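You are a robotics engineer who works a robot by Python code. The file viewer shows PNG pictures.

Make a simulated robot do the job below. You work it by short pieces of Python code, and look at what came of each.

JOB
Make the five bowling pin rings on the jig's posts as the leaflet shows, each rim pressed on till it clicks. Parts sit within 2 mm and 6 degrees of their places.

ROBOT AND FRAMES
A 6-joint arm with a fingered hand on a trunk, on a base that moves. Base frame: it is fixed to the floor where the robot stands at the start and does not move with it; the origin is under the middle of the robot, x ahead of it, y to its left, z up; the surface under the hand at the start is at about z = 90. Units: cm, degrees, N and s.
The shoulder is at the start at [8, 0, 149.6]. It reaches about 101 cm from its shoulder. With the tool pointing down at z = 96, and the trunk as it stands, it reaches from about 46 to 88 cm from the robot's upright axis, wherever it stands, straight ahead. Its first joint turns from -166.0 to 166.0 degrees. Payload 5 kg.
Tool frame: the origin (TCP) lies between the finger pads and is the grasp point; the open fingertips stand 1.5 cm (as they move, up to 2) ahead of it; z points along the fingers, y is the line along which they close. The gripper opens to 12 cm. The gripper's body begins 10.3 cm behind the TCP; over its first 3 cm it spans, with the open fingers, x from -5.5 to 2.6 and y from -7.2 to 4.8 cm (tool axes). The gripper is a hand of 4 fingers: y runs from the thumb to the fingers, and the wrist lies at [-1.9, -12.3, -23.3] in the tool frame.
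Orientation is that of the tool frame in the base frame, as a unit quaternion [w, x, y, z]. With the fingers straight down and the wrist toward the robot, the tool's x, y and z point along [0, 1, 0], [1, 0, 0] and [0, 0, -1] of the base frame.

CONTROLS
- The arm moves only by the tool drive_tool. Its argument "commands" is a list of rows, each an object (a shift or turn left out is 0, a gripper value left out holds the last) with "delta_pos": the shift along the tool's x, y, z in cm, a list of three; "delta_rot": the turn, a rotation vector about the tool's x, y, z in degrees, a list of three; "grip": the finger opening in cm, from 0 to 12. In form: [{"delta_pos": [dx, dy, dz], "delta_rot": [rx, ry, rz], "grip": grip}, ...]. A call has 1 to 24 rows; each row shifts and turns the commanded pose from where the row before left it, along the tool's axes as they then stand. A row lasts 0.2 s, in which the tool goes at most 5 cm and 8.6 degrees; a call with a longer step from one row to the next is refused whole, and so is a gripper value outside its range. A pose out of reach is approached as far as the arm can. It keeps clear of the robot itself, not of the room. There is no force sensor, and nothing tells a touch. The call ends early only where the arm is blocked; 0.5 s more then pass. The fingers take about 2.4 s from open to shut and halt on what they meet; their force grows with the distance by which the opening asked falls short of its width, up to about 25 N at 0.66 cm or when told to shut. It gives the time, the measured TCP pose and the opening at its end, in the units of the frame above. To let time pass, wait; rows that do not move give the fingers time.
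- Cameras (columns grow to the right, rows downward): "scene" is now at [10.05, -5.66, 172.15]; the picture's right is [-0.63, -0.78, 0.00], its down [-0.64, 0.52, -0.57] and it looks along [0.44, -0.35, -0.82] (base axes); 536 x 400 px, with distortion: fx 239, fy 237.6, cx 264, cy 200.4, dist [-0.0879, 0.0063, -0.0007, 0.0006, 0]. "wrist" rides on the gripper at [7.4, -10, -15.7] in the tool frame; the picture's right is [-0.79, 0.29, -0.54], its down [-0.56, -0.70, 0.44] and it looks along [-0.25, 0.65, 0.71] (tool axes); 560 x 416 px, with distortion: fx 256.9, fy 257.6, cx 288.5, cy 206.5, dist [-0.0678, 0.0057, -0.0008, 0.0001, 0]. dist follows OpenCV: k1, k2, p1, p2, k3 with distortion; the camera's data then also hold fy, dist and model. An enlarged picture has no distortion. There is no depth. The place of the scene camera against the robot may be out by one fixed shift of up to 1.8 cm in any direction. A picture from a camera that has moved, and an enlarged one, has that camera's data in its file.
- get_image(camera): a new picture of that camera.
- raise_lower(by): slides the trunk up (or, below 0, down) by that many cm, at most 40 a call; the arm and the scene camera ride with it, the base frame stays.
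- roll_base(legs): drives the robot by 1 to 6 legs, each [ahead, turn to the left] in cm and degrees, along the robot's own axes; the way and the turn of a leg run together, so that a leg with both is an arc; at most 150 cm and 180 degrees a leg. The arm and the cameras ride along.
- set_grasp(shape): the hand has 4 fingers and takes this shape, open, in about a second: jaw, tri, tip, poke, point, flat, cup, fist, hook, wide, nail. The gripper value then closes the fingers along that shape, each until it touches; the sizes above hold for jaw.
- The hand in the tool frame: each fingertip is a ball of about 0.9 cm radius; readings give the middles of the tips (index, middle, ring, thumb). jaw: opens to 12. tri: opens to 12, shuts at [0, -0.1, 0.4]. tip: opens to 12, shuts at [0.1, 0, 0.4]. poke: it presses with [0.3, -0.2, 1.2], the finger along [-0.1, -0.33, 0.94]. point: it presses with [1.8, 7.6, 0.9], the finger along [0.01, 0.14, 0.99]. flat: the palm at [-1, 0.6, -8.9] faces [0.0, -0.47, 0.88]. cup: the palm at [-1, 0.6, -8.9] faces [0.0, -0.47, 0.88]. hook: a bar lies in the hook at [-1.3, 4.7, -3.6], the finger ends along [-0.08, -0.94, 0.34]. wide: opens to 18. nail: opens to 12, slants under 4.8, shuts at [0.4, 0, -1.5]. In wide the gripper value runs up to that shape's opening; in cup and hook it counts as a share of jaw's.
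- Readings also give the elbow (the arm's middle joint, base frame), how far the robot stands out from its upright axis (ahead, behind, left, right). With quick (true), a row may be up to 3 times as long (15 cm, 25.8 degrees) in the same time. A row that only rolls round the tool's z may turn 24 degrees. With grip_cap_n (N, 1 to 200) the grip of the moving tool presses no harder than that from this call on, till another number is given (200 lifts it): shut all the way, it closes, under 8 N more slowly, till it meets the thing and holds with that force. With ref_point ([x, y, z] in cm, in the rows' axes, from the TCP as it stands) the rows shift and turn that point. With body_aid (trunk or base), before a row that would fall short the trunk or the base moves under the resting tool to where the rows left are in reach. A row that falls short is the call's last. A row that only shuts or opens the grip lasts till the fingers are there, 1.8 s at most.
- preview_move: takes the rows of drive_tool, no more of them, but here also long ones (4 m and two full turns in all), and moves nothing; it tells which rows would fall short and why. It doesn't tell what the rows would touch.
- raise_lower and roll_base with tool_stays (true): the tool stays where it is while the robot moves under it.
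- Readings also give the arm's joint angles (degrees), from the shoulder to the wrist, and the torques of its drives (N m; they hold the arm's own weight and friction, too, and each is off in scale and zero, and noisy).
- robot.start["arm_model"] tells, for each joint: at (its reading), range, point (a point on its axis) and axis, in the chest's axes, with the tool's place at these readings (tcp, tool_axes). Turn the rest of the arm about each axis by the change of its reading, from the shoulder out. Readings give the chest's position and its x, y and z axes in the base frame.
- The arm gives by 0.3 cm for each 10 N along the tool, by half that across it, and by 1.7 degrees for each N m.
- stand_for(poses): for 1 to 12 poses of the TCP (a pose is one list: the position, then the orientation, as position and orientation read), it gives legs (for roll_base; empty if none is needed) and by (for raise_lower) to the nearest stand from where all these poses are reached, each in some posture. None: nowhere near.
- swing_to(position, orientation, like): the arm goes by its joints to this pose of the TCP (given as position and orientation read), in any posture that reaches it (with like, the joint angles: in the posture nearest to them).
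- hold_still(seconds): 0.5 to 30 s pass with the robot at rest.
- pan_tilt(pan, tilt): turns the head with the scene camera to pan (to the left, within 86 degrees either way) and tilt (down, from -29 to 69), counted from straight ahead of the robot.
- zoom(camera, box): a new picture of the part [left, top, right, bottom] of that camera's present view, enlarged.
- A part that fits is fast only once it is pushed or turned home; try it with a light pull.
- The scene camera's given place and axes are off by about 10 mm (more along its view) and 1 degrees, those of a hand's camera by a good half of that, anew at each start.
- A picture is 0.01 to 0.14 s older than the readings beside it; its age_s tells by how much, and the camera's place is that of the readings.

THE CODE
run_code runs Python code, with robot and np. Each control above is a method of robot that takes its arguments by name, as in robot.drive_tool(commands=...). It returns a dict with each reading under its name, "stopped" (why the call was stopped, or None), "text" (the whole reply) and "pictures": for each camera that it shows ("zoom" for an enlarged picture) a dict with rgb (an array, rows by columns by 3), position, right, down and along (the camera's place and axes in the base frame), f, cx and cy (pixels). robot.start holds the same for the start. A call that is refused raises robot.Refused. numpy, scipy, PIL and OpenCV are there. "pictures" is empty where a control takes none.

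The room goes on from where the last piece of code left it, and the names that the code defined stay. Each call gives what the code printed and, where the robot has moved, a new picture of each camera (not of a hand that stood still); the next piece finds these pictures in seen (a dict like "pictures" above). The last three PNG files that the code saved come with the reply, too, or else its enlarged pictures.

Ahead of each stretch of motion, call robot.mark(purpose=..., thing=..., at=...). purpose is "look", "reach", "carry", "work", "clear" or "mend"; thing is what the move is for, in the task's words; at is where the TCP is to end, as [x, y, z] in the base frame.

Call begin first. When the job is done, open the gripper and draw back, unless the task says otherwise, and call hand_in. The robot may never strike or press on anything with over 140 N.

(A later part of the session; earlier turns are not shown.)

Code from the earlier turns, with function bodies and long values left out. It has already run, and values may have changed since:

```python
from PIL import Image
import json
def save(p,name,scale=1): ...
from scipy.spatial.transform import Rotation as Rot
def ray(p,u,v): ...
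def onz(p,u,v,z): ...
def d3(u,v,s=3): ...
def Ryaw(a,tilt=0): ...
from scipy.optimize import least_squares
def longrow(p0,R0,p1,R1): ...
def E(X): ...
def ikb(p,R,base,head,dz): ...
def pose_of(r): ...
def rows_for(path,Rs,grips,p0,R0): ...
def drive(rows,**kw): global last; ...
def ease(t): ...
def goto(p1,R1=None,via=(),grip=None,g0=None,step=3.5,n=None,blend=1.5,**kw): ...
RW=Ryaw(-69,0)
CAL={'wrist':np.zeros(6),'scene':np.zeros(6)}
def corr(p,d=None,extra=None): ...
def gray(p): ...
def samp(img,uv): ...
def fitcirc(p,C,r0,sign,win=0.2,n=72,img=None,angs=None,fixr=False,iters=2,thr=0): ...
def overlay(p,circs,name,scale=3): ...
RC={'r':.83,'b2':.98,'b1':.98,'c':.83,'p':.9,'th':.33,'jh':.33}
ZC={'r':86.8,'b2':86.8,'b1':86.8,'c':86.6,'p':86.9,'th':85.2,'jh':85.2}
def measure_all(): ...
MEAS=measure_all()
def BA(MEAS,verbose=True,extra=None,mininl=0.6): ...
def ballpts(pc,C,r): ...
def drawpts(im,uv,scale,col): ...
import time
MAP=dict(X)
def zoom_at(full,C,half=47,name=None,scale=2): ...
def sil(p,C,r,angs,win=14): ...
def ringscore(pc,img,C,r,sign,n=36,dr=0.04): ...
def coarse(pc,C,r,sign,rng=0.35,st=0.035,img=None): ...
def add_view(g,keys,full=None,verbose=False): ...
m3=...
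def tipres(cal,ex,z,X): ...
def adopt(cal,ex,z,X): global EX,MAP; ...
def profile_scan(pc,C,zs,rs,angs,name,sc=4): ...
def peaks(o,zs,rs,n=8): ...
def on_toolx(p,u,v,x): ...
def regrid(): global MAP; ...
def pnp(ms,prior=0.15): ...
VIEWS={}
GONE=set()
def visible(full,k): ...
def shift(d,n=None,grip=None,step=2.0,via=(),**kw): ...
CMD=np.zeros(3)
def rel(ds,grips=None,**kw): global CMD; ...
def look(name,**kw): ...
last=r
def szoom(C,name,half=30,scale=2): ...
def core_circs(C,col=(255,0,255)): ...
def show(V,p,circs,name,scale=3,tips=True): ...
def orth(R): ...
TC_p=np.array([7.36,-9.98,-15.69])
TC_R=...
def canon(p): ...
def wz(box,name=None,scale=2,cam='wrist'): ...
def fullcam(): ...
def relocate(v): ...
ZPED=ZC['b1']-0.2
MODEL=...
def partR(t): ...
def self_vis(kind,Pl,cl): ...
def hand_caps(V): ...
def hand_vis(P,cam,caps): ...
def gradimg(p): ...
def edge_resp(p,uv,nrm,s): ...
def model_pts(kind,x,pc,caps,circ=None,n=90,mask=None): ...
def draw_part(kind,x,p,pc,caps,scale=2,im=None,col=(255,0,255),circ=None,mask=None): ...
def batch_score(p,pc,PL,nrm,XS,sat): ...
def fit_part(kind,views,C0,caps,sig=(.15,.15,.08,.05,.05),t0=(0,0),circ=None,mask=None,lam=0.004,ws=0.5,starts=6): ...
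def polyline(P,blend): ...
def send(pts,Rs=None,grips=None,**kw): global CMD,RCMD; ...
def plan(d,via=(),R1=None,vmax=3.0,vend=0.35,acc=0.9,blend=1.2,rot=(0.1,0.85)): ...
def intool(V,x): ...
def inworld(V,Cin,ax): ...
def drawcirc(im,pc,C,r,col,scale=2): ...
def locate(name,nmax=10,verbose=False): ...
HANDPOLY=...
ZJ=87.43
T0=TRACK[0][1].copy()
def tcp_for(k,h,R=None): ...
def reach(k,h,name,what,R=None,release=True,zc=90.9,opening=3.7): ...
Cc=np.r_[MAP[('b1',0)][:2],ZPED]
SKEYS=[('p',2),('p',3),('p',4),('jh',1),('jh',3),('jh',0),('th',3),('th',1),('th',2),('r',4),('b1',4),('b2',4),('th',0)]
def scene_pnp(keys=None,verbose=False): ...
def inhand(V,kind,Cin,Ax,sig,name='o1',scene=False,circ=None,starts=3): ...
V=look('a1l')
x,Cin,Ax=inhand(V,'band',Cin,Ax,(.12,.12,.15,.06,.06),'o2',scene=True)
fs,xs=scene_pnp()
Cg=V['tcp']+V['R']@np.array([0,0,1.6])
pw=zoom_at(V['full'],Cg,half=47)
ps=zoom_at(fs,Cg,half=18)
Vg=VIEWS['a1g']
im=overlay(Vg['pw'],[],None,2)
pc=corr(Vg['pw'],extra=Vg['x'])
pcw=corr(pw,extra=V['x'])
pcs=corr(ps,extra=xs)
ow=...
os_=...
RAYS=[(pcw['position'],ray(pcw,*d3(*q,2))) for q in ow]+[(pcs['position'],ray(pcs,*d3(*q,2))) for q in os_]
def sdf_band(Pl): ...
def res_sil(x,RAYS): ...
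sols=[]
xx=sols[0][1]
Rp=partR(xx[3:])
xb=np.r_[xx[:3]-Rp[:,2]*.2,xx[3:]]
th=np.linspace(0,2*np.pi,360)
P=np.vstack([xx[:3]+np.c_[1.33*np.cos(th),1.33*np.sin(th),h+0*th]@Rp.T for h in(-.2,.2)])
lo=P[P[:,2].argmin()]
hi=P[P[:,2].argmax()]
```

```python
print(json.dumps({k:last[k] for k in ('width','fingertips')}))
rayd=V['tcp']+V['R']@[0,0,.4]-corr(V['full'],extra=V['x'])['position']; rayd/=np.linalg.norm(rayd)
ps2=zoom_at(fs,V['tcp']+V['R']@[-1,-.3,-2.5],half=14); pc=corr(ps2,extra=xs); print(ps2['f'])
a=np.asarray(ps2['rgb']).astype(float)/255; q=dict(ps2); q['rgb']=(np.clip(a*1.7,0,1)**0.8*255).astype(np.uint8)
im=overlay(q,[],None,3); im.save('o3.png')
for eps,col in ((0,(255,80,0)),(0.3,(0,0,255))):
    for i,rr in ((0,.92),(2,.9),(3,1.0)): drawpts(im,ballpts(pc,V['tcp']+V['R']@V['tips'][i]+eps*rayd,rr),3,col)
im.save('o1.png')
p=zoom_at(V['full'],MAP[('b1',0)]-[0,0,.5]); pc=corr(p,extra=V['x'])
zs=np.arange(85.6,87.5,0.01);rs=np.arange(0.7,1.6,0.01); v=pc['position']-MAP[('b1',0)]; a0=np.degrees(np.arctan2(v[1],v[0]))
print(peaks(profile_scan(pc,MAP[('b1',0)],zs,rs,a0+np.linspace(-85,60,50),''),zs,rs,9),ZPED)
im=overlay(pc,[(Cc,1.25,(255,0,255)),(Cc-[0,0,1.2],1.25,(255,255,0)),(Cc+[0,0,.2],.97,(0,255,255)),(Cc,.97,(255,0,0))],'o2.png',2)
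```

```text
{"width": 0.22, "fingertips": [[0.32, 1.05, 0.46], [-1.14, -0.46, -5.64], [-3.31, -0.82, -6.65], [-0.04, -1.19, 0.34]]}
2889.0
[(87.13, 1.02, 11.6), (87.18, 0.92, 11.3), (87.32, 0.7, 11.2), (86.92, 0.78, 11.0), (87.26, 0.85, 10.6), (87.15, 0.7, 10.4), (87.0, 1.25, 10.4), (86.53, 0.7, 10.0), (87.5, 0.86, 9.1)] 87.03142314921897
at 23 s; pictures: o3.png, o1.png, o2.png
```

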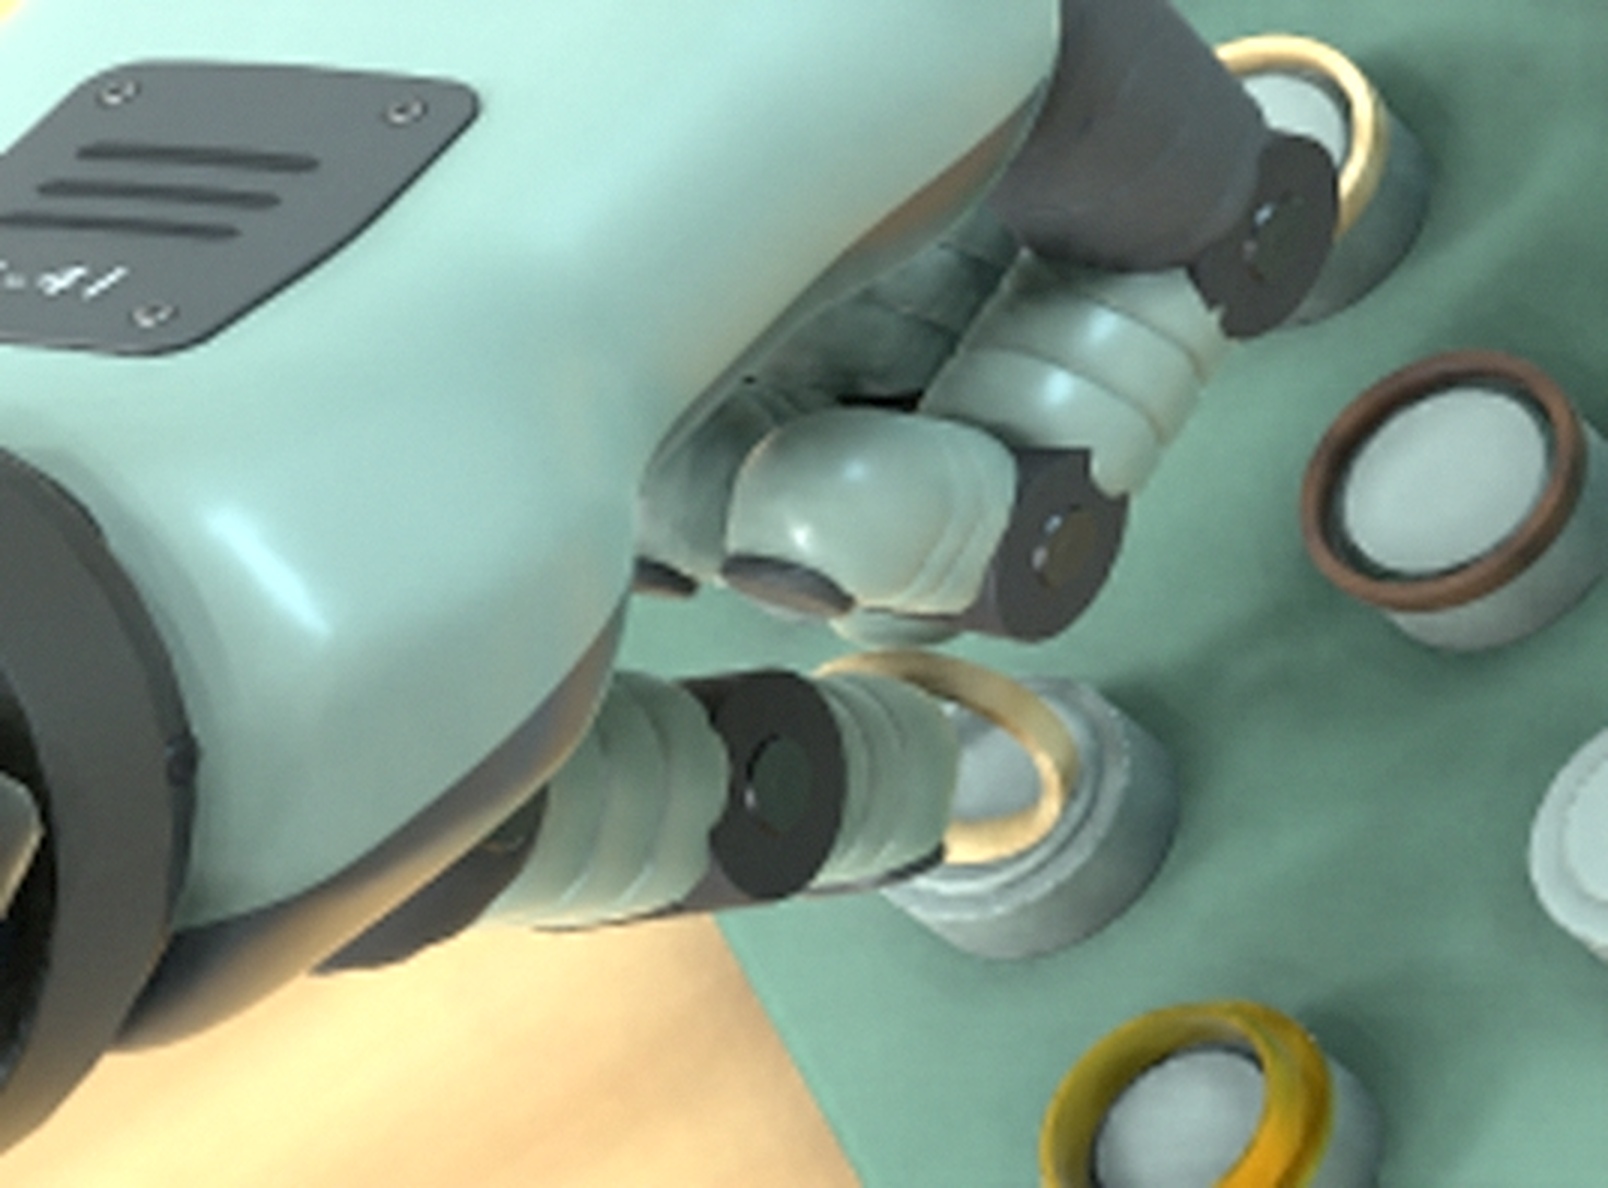

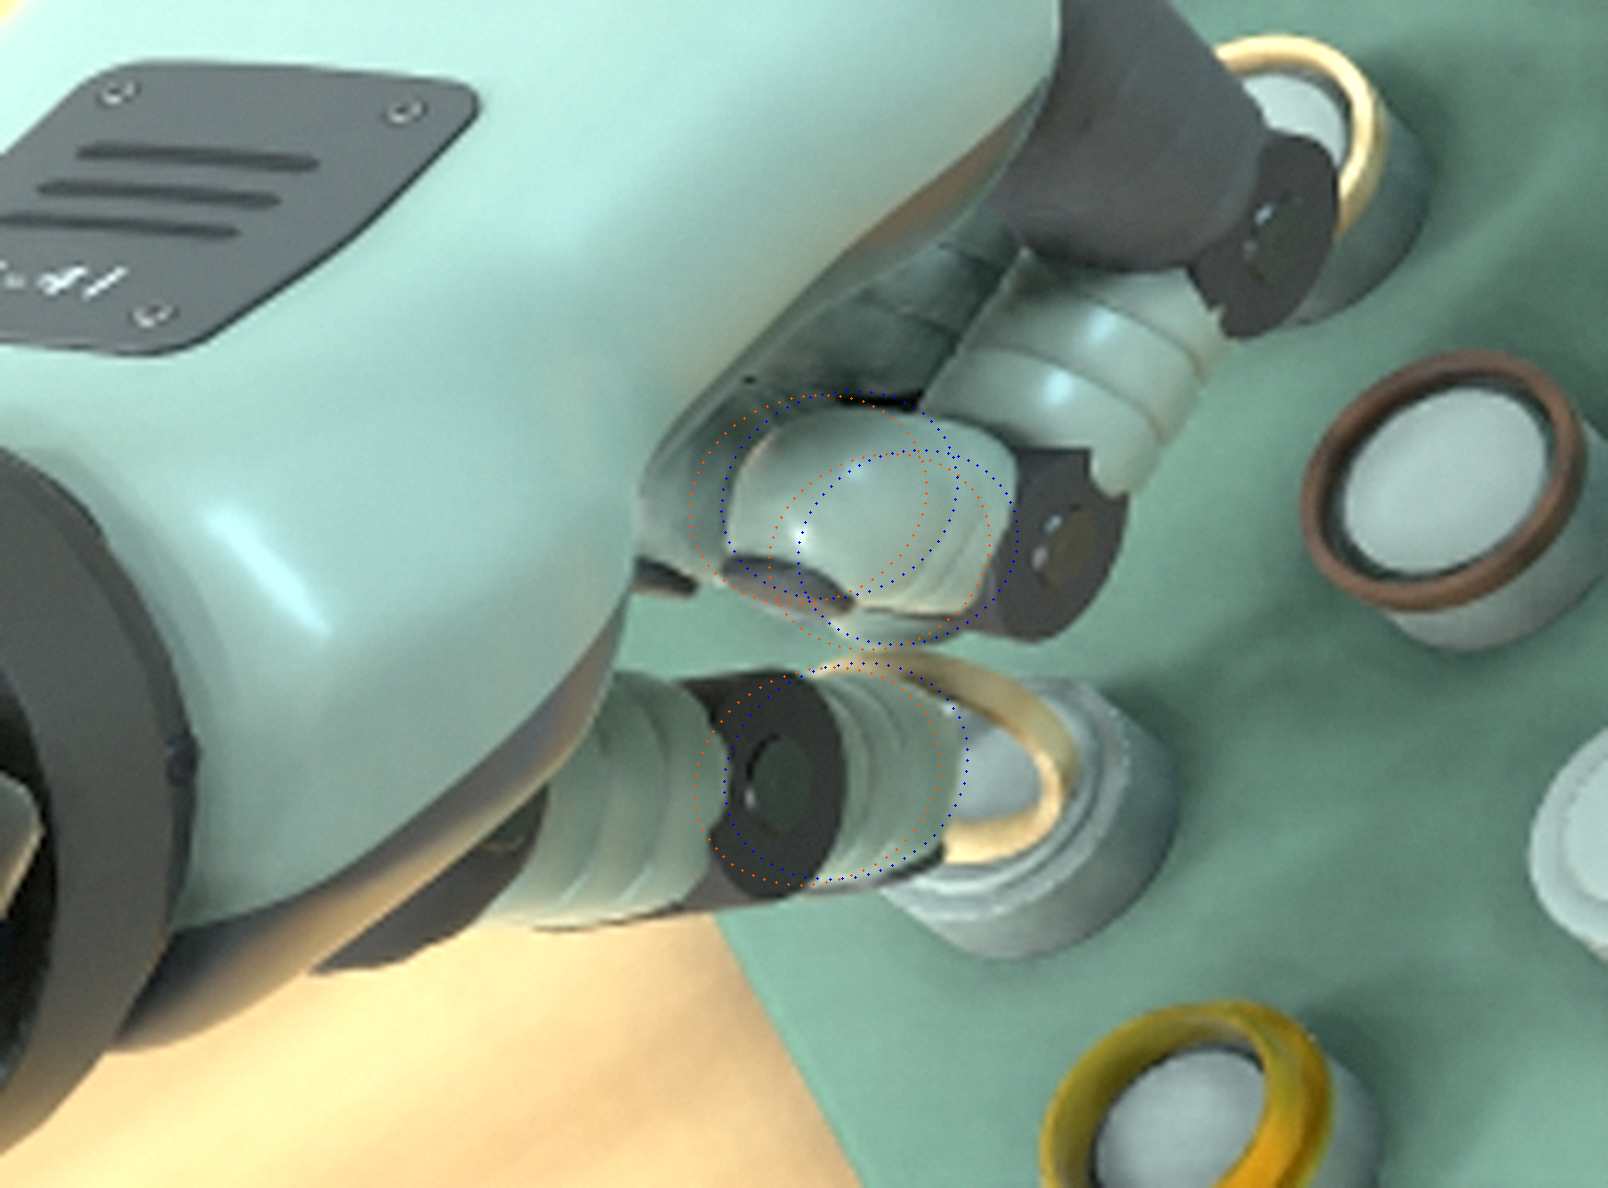

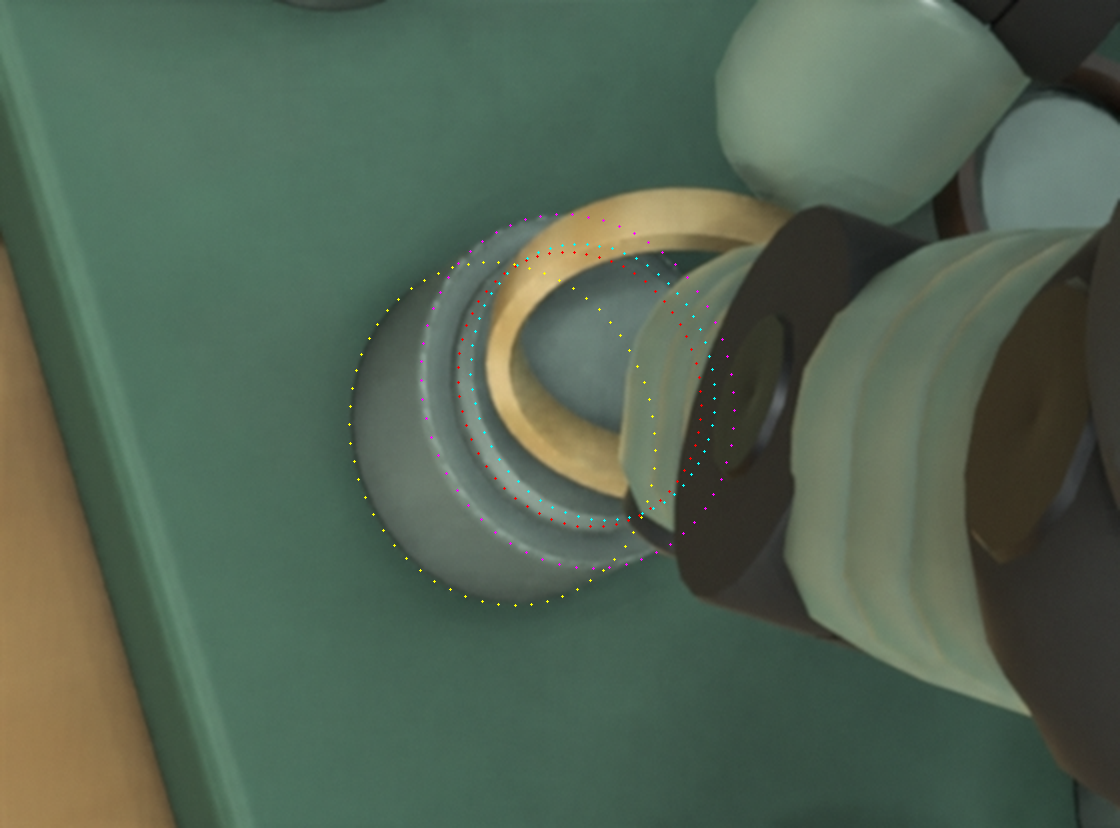

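```python
t=time.time()
rc=(np.array([0,0,.4])-TC_p); rc=TC_R.T@rc; rc/=np.linalg.norm(rc)
want=CAL['wrist'][:3]@rc-0.27
def extra2(cal,ex,z,X): return np.r_[tipres(cal,ex,z,X),(cal['wrist'][:3]@rc-want)/0.01]
ALLM=MEAS+m3+sum([VIEWS[n]['ms'] for n in ('w4','w7b','w8','a1','a1l')],[])
cal,ex,z,X=BA(ALLM,extra=extra2,verbose=False)
print(cal,z); print(tipres(cal,ex,z,X).round(1))
old=dict(MAP); oldz=dict(ZC); adopt(cal,ex,z,X); regrid()
for k in [('c',1),('b1',0),('b1',4),('r',0),('p',0),('p',4)]: print(k,MAP[k],MAP[k]-old[k])
ZPED=ZC['b1']-0.2; ZJ+=ZC['jh']-oldz['jh']; print(ZPED,ZJ)
for n in VIEWS: relocate(VIEWS[n])
for n in VIEWS:
    if 'cmd' in VIEWS[n]: print(n,VIEWS[n]['tcp']-VIEWS[n]['cmd']-T0)
print(time.time()-t)
```

```text
{'wrist': array([ 0.534, -0.213,  0.429,  0.007, -0.002,  0.002]), 'scene': array([ 0.371,  0.459,  0.915,  0.004,  0.006, -0.004])} {'r': np.float64(87.39824058659444), 'b2': np.float64(87.40431289721457), 'b1': np.float64(87.40484916738377), 'c': np.float64(87.42726436704321), 'p': np.float64(88.17037580796973), 'th': np.float64(86.01236585718475), 'jh': np.float64(86.22451805859625)}
[ 0.3  0.2  0.3  0.4  0.3  0.1  0.   0.1  0.  -0.1 -0.1 -0.3 -0.4 -0.4 -0.5 -0.5 -0.7 -0.8 -0.7 -0.8 -1.  -0.3 -0.3 -0.8 -0.9 -1.  -0.8 -0.7 -0.3 -0.   0.   1.3  1.2
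  0.7  0.4  0.4  0.5  0.6  0.9  0.7  0.7  0.5 -0.1 -0.1 -0.   0.1 -0.  -0.2 -0.2 -0.2 -0.2 -0.2 -0.3 -0.4 -0.6 -0.6 -0.5 -0.5 -0.7  1.2  0.6  0.3  0.2  0.3  0.3  0.5
  0.5]
pitch 4.799009247980368 4.60626712179425
post 0 [ 0.014 -0.003  0.   ]
post 1 [ 0.015 -0.002  0.   ]
post 2 [0.008 0.003 0.   ]
post 3 [-0.007  0.003  0.   ]
post 4 [-0.005 -0.017  0.   ]
('c', 1) [ 45.138 -14.222  87.405] [0.015 0.124 0.173]
('b1', 0) [ 51.287 -11.685  87.405] [0.035 0.106 0.173]
('b1', 4) [ 43.555 -29.255  87.405] [-0.039  0.104  0.173]
('r', 0) [ 59.718 -15.398  87.405] [0.037 0.069 0.173]
('p', 0) [38.286 -5.965 88.17 ] [0.033 0.163 0.176]
('p', 4) [ 30.566 -23.541  88.17 ] [-0.04   0.16   0.176]
87.20484916738377 87.60161180649663
w3b rms 0.37 [ 45.131 -14.219  91.259] map-read [ 0.021 -0.049  0.039] map-camread [ 0.079  0.068 -0.089] rot vs RW [-0.13  0.04  0.06]
w4 rms 0.25 [ 45.013 -14.439  88.103] map-read [-0.067 -0.089  0.013] map-camread [-0.065  0.078 -0.054] rot vs RW [-0.18  0.06  0.06]
w5 rms 0.32 [ 45.146 -14.5    87.899] map-read [ 0.076 -0.07  -0.051] map-camread [-0.021 -0.103  0.019] rot vs RW [ 0.33  0.01 -0.26]
w6 rms 0.34 [ 45.191 -14.566  90.582] map-read [ 0.011 -0.056 -0.008] map-camread [-0.023 -0.037 -0.107] rot vs RW [ 0.27 -0.08 -0.27]
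w7 rms 1.93 [38.316 -6.309 89.405] map-read [-0.014 -0.019  0.085] map-camread [-0.049 -0.047 -0.047] rot vs RW [ 8.18  2.94 -0.26]
w7b rms 0.36 [38.316 -6.312 89.409] map-read [-0.014 -0.022  0.089] map-camread [-0.049 -0.049 -0.043] rot vs RW [ 8.23  2.95 -0.25]
w8 rms 0.33 [38.325 -6.316 88.46 ] map-read [ 0.015  0.014 -0.07 ] map-camread [-0.037 -0.117 -0.018] rot vs RW [ 8.27  2.95 -0.29]
a1 rms 0.19 [ 51.292 -11.999  87.605] map-read [0.052 0.001 0.045] map-camread [0.013 0.002 0.151] rot vs RW [-1.14 -0.28 -0.35]
a1g rms 0.30 [ 51.28  -12.004  87.619] map-read [ 0.06  -0.004  0.049] map-camread [ 0.02  -0.004  0.151] rot vs RW [-1.15 -0.35 -0.34]
a1l rms 0.33 [ 51.219 -12.101  90.483] map-read [-0.001 -0.021 -0.097] map-camread [-0.051  0.035  0.058] rot vs RW [-1.09 -0.47 -0.32]
w5 [ 0.04  -0.124  0.007]
w6 [ 0.085 -0.19  -0.11 ]
w7 [ 0.092 -0.137 -0.011]
w8 [ 0.095 -0.176  0.065]
a1 [ 0.126 -0.228 -0.069]
a1g [ 0.114 -0.233 -0.055]
a1l [ 0.053 -0.331 -0.092]
62.212077617645264
at 23 s; pictures: none, as the robot has not moved
```

```python
V=VIEWS['a1l']; Cc=np.r_[MAP[('b1',0)][:2],ZPED]
def maple_mask(p):
    a=np.asarray(p['rgb']).astype(float); return (a[...,0]-a[...,2]>0.22*a[...,0])&(a[...,0]>a[...,1]*1.03)&(a[...,0]>55)
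def report_band(x,V):
    Rp=partR(x[3:]); ctr=x[:3]+Rp[:,2]*.2; th=np.linspace(0,2*np.pi,360)
    P=np.vstack([ctr+np.c_[1.33*np.cos(th),1.33*np.sin(th),h+0*th]@Rp.T for h in(-.2,.2)]); lo=P[P[:,2].argmin()]
    Q=ctr+np.c_[1.23*np.cos(th),1.23*np.sin(th),0*th]@Rp.T; S=Q[Q[:,2].argmax()]
    f=lambda X:(RW.T@(X-Cc))*[1,1,-1]
    print('centre',f(ctr),'tilt',np.degrees(np.arccos(abs(Rp[2,2]))).round(1),'lowest',f(lo),'top section',f(S),'index',f(V['tcp']+V['R']@V['tips'][0]),'thumb',f(V['tcp']+V['R']@V['tips'][3]))
fs,xs=scene_pnp(); pcw=corr(pw,extra=V['x']);pcs=corr(ps,extra=xs)
RAYS=[(pcw['position'],ray(pcw,*d3(*q,2))) for q in ow]+[(pcs['position'],ray(pcs,*d3(*q,2))) for q in os_]
s=least_squares(res_sil,sols[0][1]+[.03,.1,.17,0,0],args=(RAYS,),x_scale=.1,jac='3-point',loss='soft_l1',f_scale=.03); xx=s.x
xb=np.r_[xx[:3]-partR(xx[3:])[:,2]*.2,xx[3:]]; report_band(xb,V)
xb,info=fit_part('band',[(pw,pcw),(ps,pcs)],xb[:3],hand_caps(V),sig=(.06,.06,.06,.04,.04),t0=xb[3:],starts=2); print(info); report_band(xb,V)
ex_,ey_=RW[:,0],RW[:,1]; ez_=np.array([0,0,1.])
robot.mark(purpose='mend',thing='lay the tipped maple band back round its peg',at=[float(v) for v in V['tcp']+ey_*.8-ez_*1.5])
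r=send([CMD+ey_*a+ez_*b+ex_*c for a,b,c in ((.2,-.11,0),(.42,-.24,.0),(.62,-.38,.0),(.76,-.5,.0))])
V=look('m1'); fs,xs=scene_pnp()
pw=zoom_at(V['full'],Cc+[0,0,1.2]); ps=zoom_at(fs,Cc+[0,0,1.2],half=18)
def pair(a,b,name):
    A=np.asarray(a)[:792,150:950];B=np.asarray(b)[:792,200:900]; Image.fromarray(np.hstack([A,B])).save(name)
save(pw,'o1.png',2);save(ps,'o2.png',2)
```

```text
scene n 12 rms 1.19
centre [-0.1   -0.09   1.362] tilt 69.1 lowest [-0.109 -0.377  0.048] top section [-0.069  0.347  2.511] index [0.102 1.425 2.84 ] thumb [-0.245 -0.819  2.913]
{'score': 1.004, 'first': 1.007, 'alt': [], 'n': [128, 128]}
centre [-0.078 -0.112  1.403] tilt 69.5 lowest [-0.106 -0.389  0.087] top section [-0.047  0.317  2.556] index [0.102 1.425 2.84 ] thumb [-0.245 -0.819  2.913]
t 24.7 read [51.5, -12.8, 89.91] w 0.0 tips [0.31, 0.54, 0.47] [-0.04, -0.82, 0.23]
m1 n 5 rms 0.44 tcp(map) [ 51.515 -12.697  90.017] map-read [0.015 0.103 0.107] rot-cmd [ 0.28  0.08 -0.28]
   actual-cmd [ 0.077 -0.217 -0.057]
scene n 12 rms 1.36
at 25 s; pictures: scene, wrist, o1.png, o2.png
```

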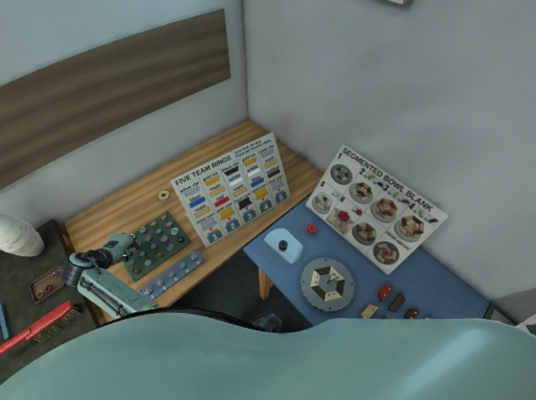

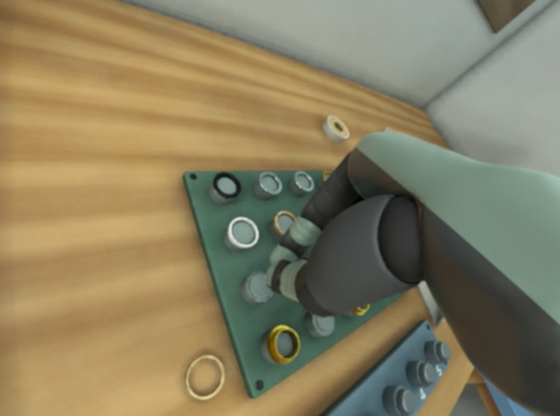

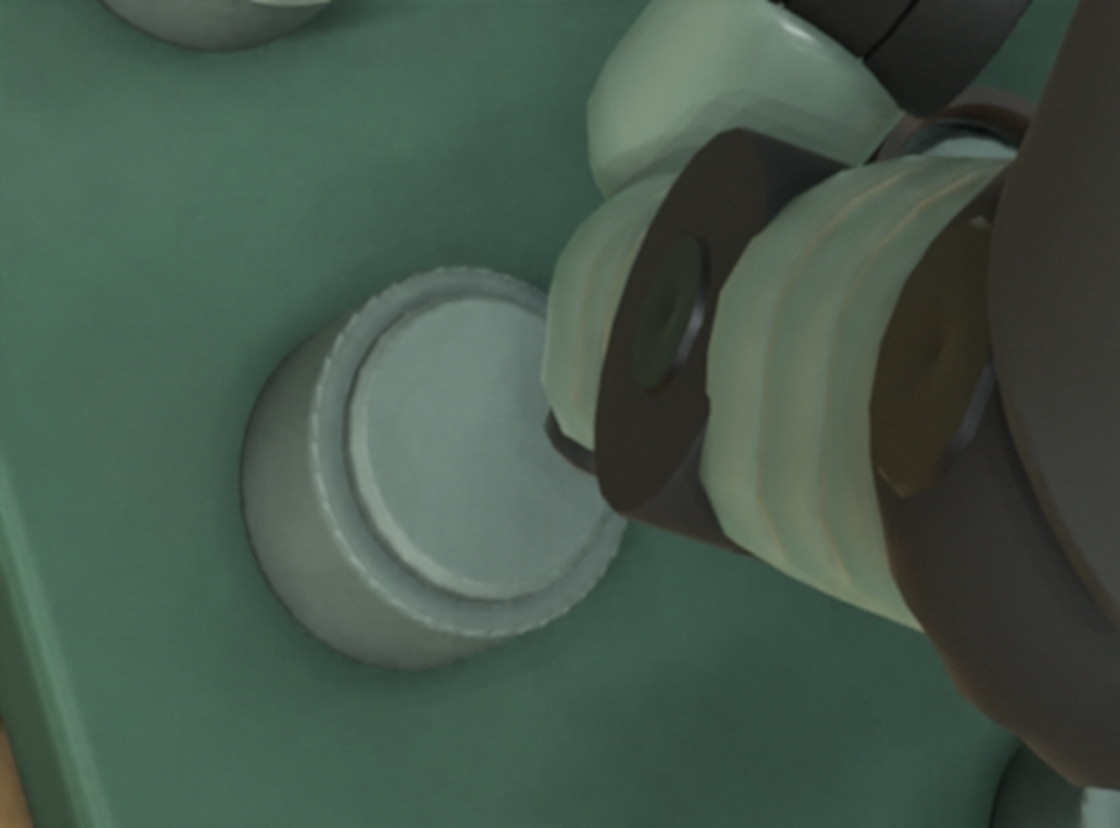

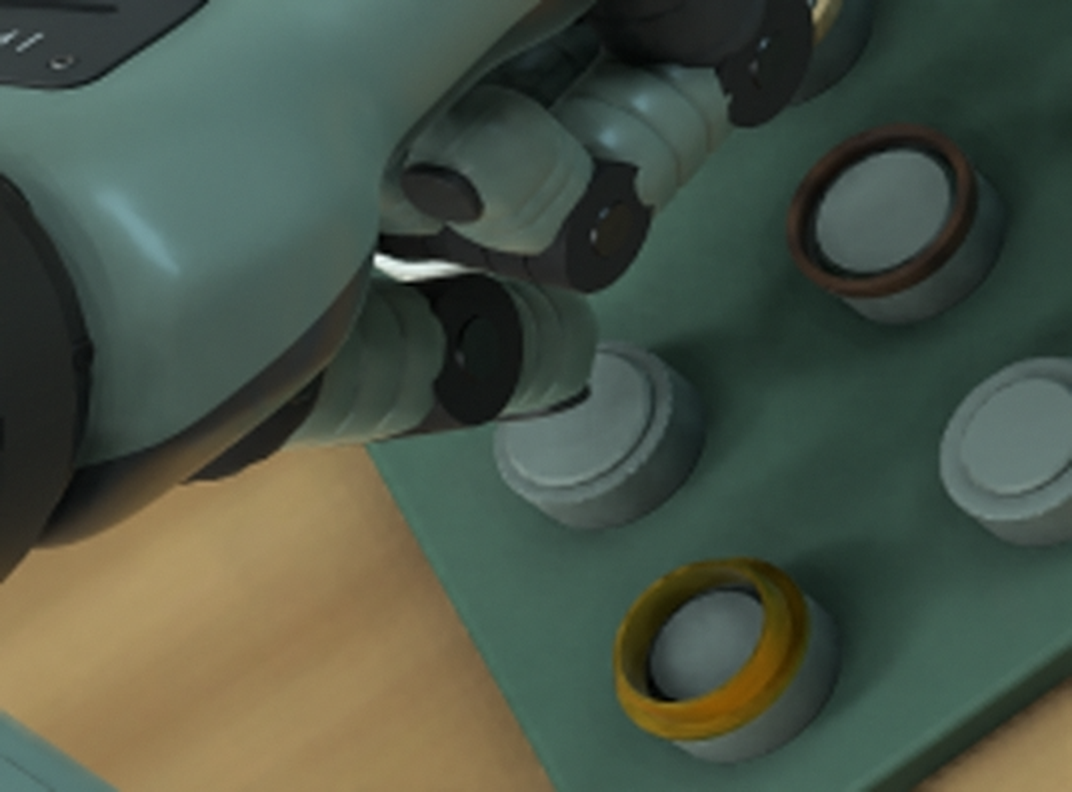

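```python
full=V['full']; pc=corr(full,extra=V['x'])
Cb=onz(pc,205,377,85.6); print(Cb)
pw=zoom_at(full,Cb); ps=zoom_at(fs,Cb,half=22); vv=[(pw,corr(pw,extra=V['x'])),(ps,corr(ps,extra=xs))]
xb,info=fit_part('band',vv[:1],Cb-[0,0,.2],[],sig=(.15,.15,.3,.02,.02),starts=4); print(xb[:3],np.degrees(xb[3:]),info,E(xb[:3]))
pair(draw_part('band',xb,*vv[0],[]),draw_part('band',xb,*vv[1],[]),'o1.png')
print('before',last['fingertips'][0],last['fingertips'][3],last['width'])
r=send([CMD]*4,grips=[0]*4,grip_cap_n=1.5)
print(np.linalg.norm(np.array(r['fingertips'][0])-r['fingertips'][3]))
p=wz([240,215,333,310],'o2',2)
```

```text
[49.529 -4.897 85.6  ]
[49.465 -4.982 85.038] [-0.484  0.274] {'score': 0.769, 'first': 0.769, 'alt': [], 'n': [270]} [-15.529  47.233  85.038]
before [0.31, 0.54, 0.47] [-0.04, -0.82, 0.23] 0.0
t 26.0 read [51.49, -12.8, 89.9] w 0.0 tips [0.33, 0.64, 0.49] [-0.04, -0.82, 0.23]
1.5284305676084864
at 26 s; pictures: scene, wrist, o1.png, o2.png
```

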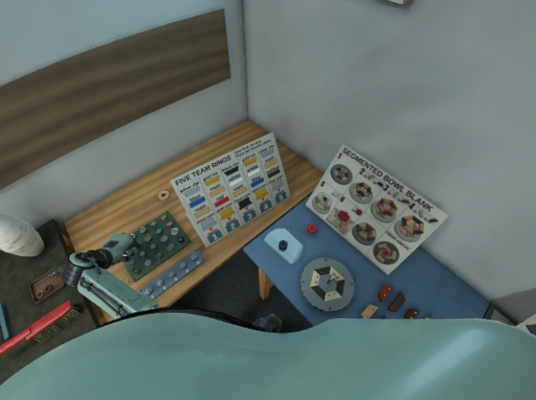

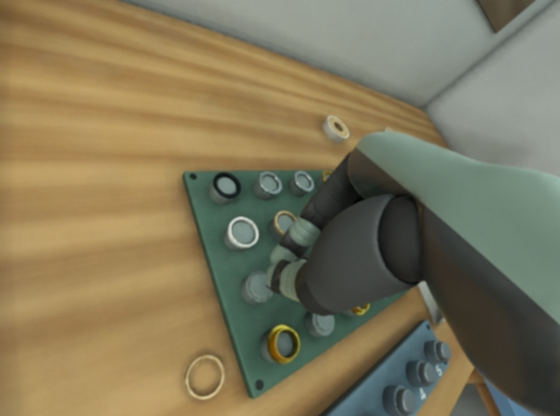

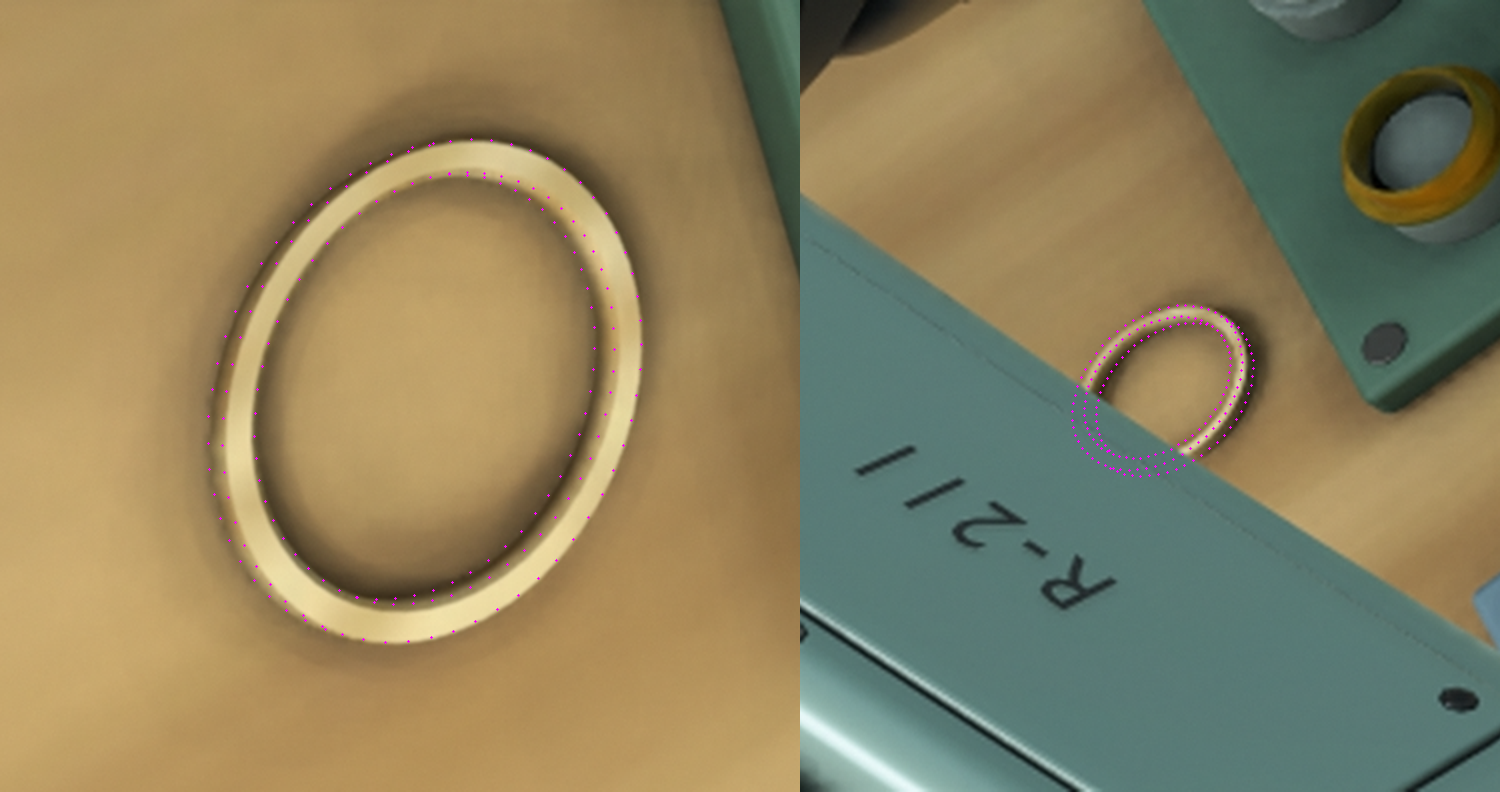

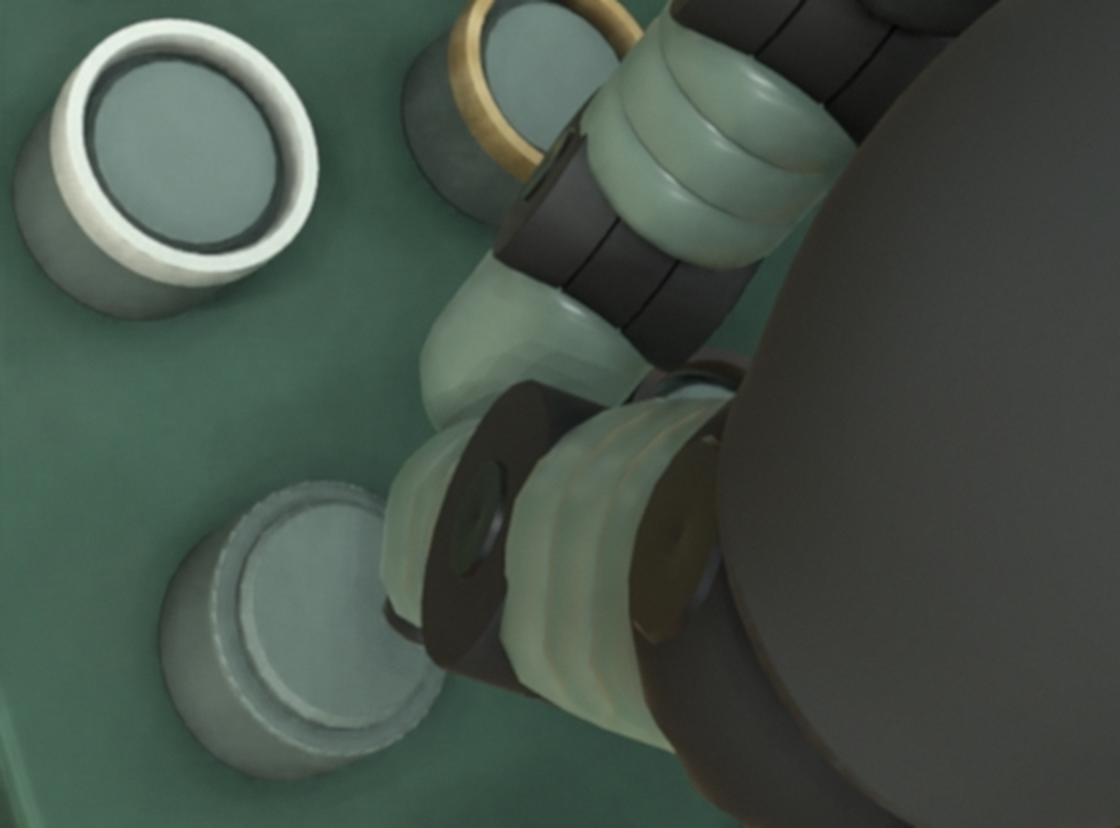

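```python
Vm=VIEWS['a1l']; pcs2=corr(ps2,extra=xs)
def back_toolx(pc,Vv,u,v,x):
    o=Vv['R'].T@(pc['position']-Vv['tcp']); d=Vv['R'].T@ray(pc,u,v); return o+d*(x-o[0])/d[0]
print('ring finger DIP hub',back_toolx(pcs2,Vm,*d3(1062,550),-4.4),'PIP hub',back_toolx(pcs2,Vm,*d3(1275,235),-4.5))
print('thumb IP hub',back_toolx(pcs2,Vm,*d3(780,780),-1.2))
BAND0=xb[:3].copy(); ZT=85.03
RN=Ryaw(-12)
tgt=np.r_[BAND0[:2],91.0]; d=tgt-V['tcp']
robot.mark(purpose='mend',thing='pick up the maple band that slipped onto the table',at=[float(BAND0[0]),float(BAND0[1]),85.0])
pts,Rs=plan(d,via=[[0,0,1.2]],R1=RN,vmax=1.0,acc=0.5,rot=(0.08,1.0)); print(len(pts),max(np.degrees(Rot.from_matrix(a.T@b).magnitude()) for a,b in zip(Rs[:-1],Rs[1:])))
send(pts,Rs)
r=robot.set_grasp(shape='nail'); last=r; print(r['width'],r['fingertips'])
pts,Rs=plan([0,0,-3.0],vmax=0.5,acc=0.2,vend=0.2); n=len(pts); print(n)
send(pts+[pts[-1]]*2,None,list(np.maximum(3.8,12-np.arange(1,n+3)*1.1)))
print(last['fingertips'],last['width'])
```

```text
ring finger DIP hub [-4.4   -0.557 -4.776] PIP hub [-4.5    2.986 -3.563]
thumb IP hub [-1.2   -2.104 -2.379]
10 6.988456077012297
t 28.4 read [49.54, -4.93, 91.15] w 0.0 tips [0.33, 0.64, 0.49] [-0.04, -0.82, 0.23]
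11.1 [[0.0, 6.28, 0.52], [-1.08, -0.42, -5.5], [-3.32, -0.81, -6.52], [-0.03, -6.69, 0.26]]
8
t 31.8 read [49.6, -5.04, 88.05] w 3.77 tips [0.37, 2.76, -1.5] [0.3, -2.86, -1.63]
[[0.37, 2.76, -1.5], [-1.08, -0.42, -5.5], [-3.35, -0.79, -6.55], [0.3, -2.86, -1.63]] 3.77
at 32 s; pictures: scene, wrist
```

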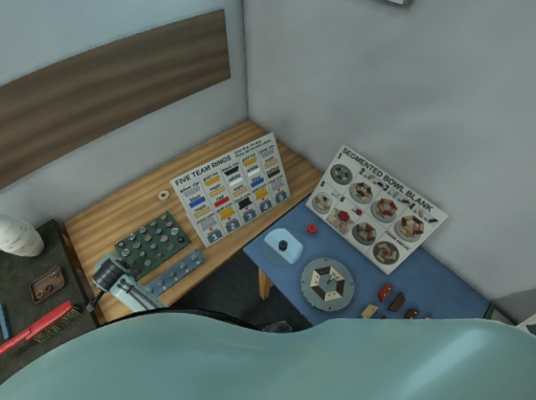

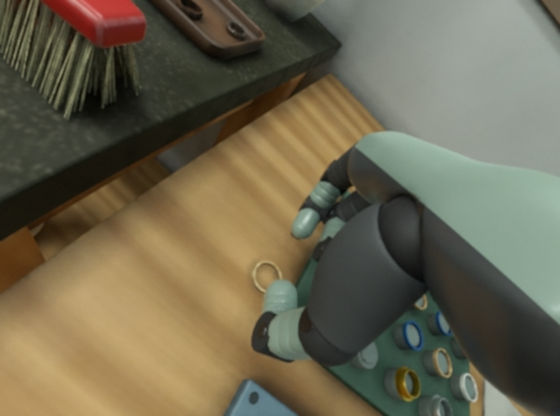

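```python
HP_TIP=HANDPOLY.copy()
HP_NAIL=np.array([[250,345],[262,285],[290,235],[300,205],[325,170],[365,133],[400,130],[560,170],[560,416],[520,416],[470,375],[425,290],[340,365],[300,365],[264,355]],np.float32)
HANDPOLY=HP_NAIL
r=robot.hold_still(seconds=0.5); last=r; print(r['position'],r['width'],r['fingertips'])
V=look('n1',verbose=True)
pw=wz([235,190,375,370],'o1',3); pc=corr(pw,extra=V['x'])
im=draw_part('band',xb,pw,pc,[],scale=3)
for i,rr in ((0,.92),(3,1.0)): drawpts(im,ballpts(pc,V['tcp']+V['R']@V['tips'][i],rr),3,(255,80,0))
im.save('o1.png')
p=zoom_at(V['full'],BAND0); x1,info=fit_part('band',[(p,corr(p,extra=V['x']))],BAND0,[(V['tcp']+V['R']@V['tips'][3],1.2)],sig=(.1,.1,.1,.01,.01),starts=3); print(x1[:3]-BAND0,info)
p=szoom(V['tcp'],'o2',half=40)
```

```text
[49.59, -5.04, 88.05] 3.83 [[0.3, 2.9, -1.44], [-1.06, -0.41, -5.48], [-3.35, -0.79, -6.55], [0.3, -2.86, -1.63]]
('jh', 0) [ 0.038 -0.028  0.   ] 0.351 1.0
('b1', 2) [ 0.054 -0.035  0.   ] 0.957 0.9
('b1', 3) [ 0.055 -0.016  0.   ] 0.973 0.83
('b1', 4) [ 0.059 -0.036  0.   ] 0.959 0.85
n1 n 4 rms 0.43 tcp(map) [49.559 -4.954 88.016] map-read [-0.031  0.086 -0.034] rot-cmd [ 0.11 -0.26 -0.48]
   actual-cmd [ 0.171 -0.188 -0.041]
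[-0.063  0.046  0.028] {'score': 0.739, 'first': 0.738, 'alt': [], 'n': [175]}
at 32 s; pictures: scene, wrist, o1.png, o2.png
```

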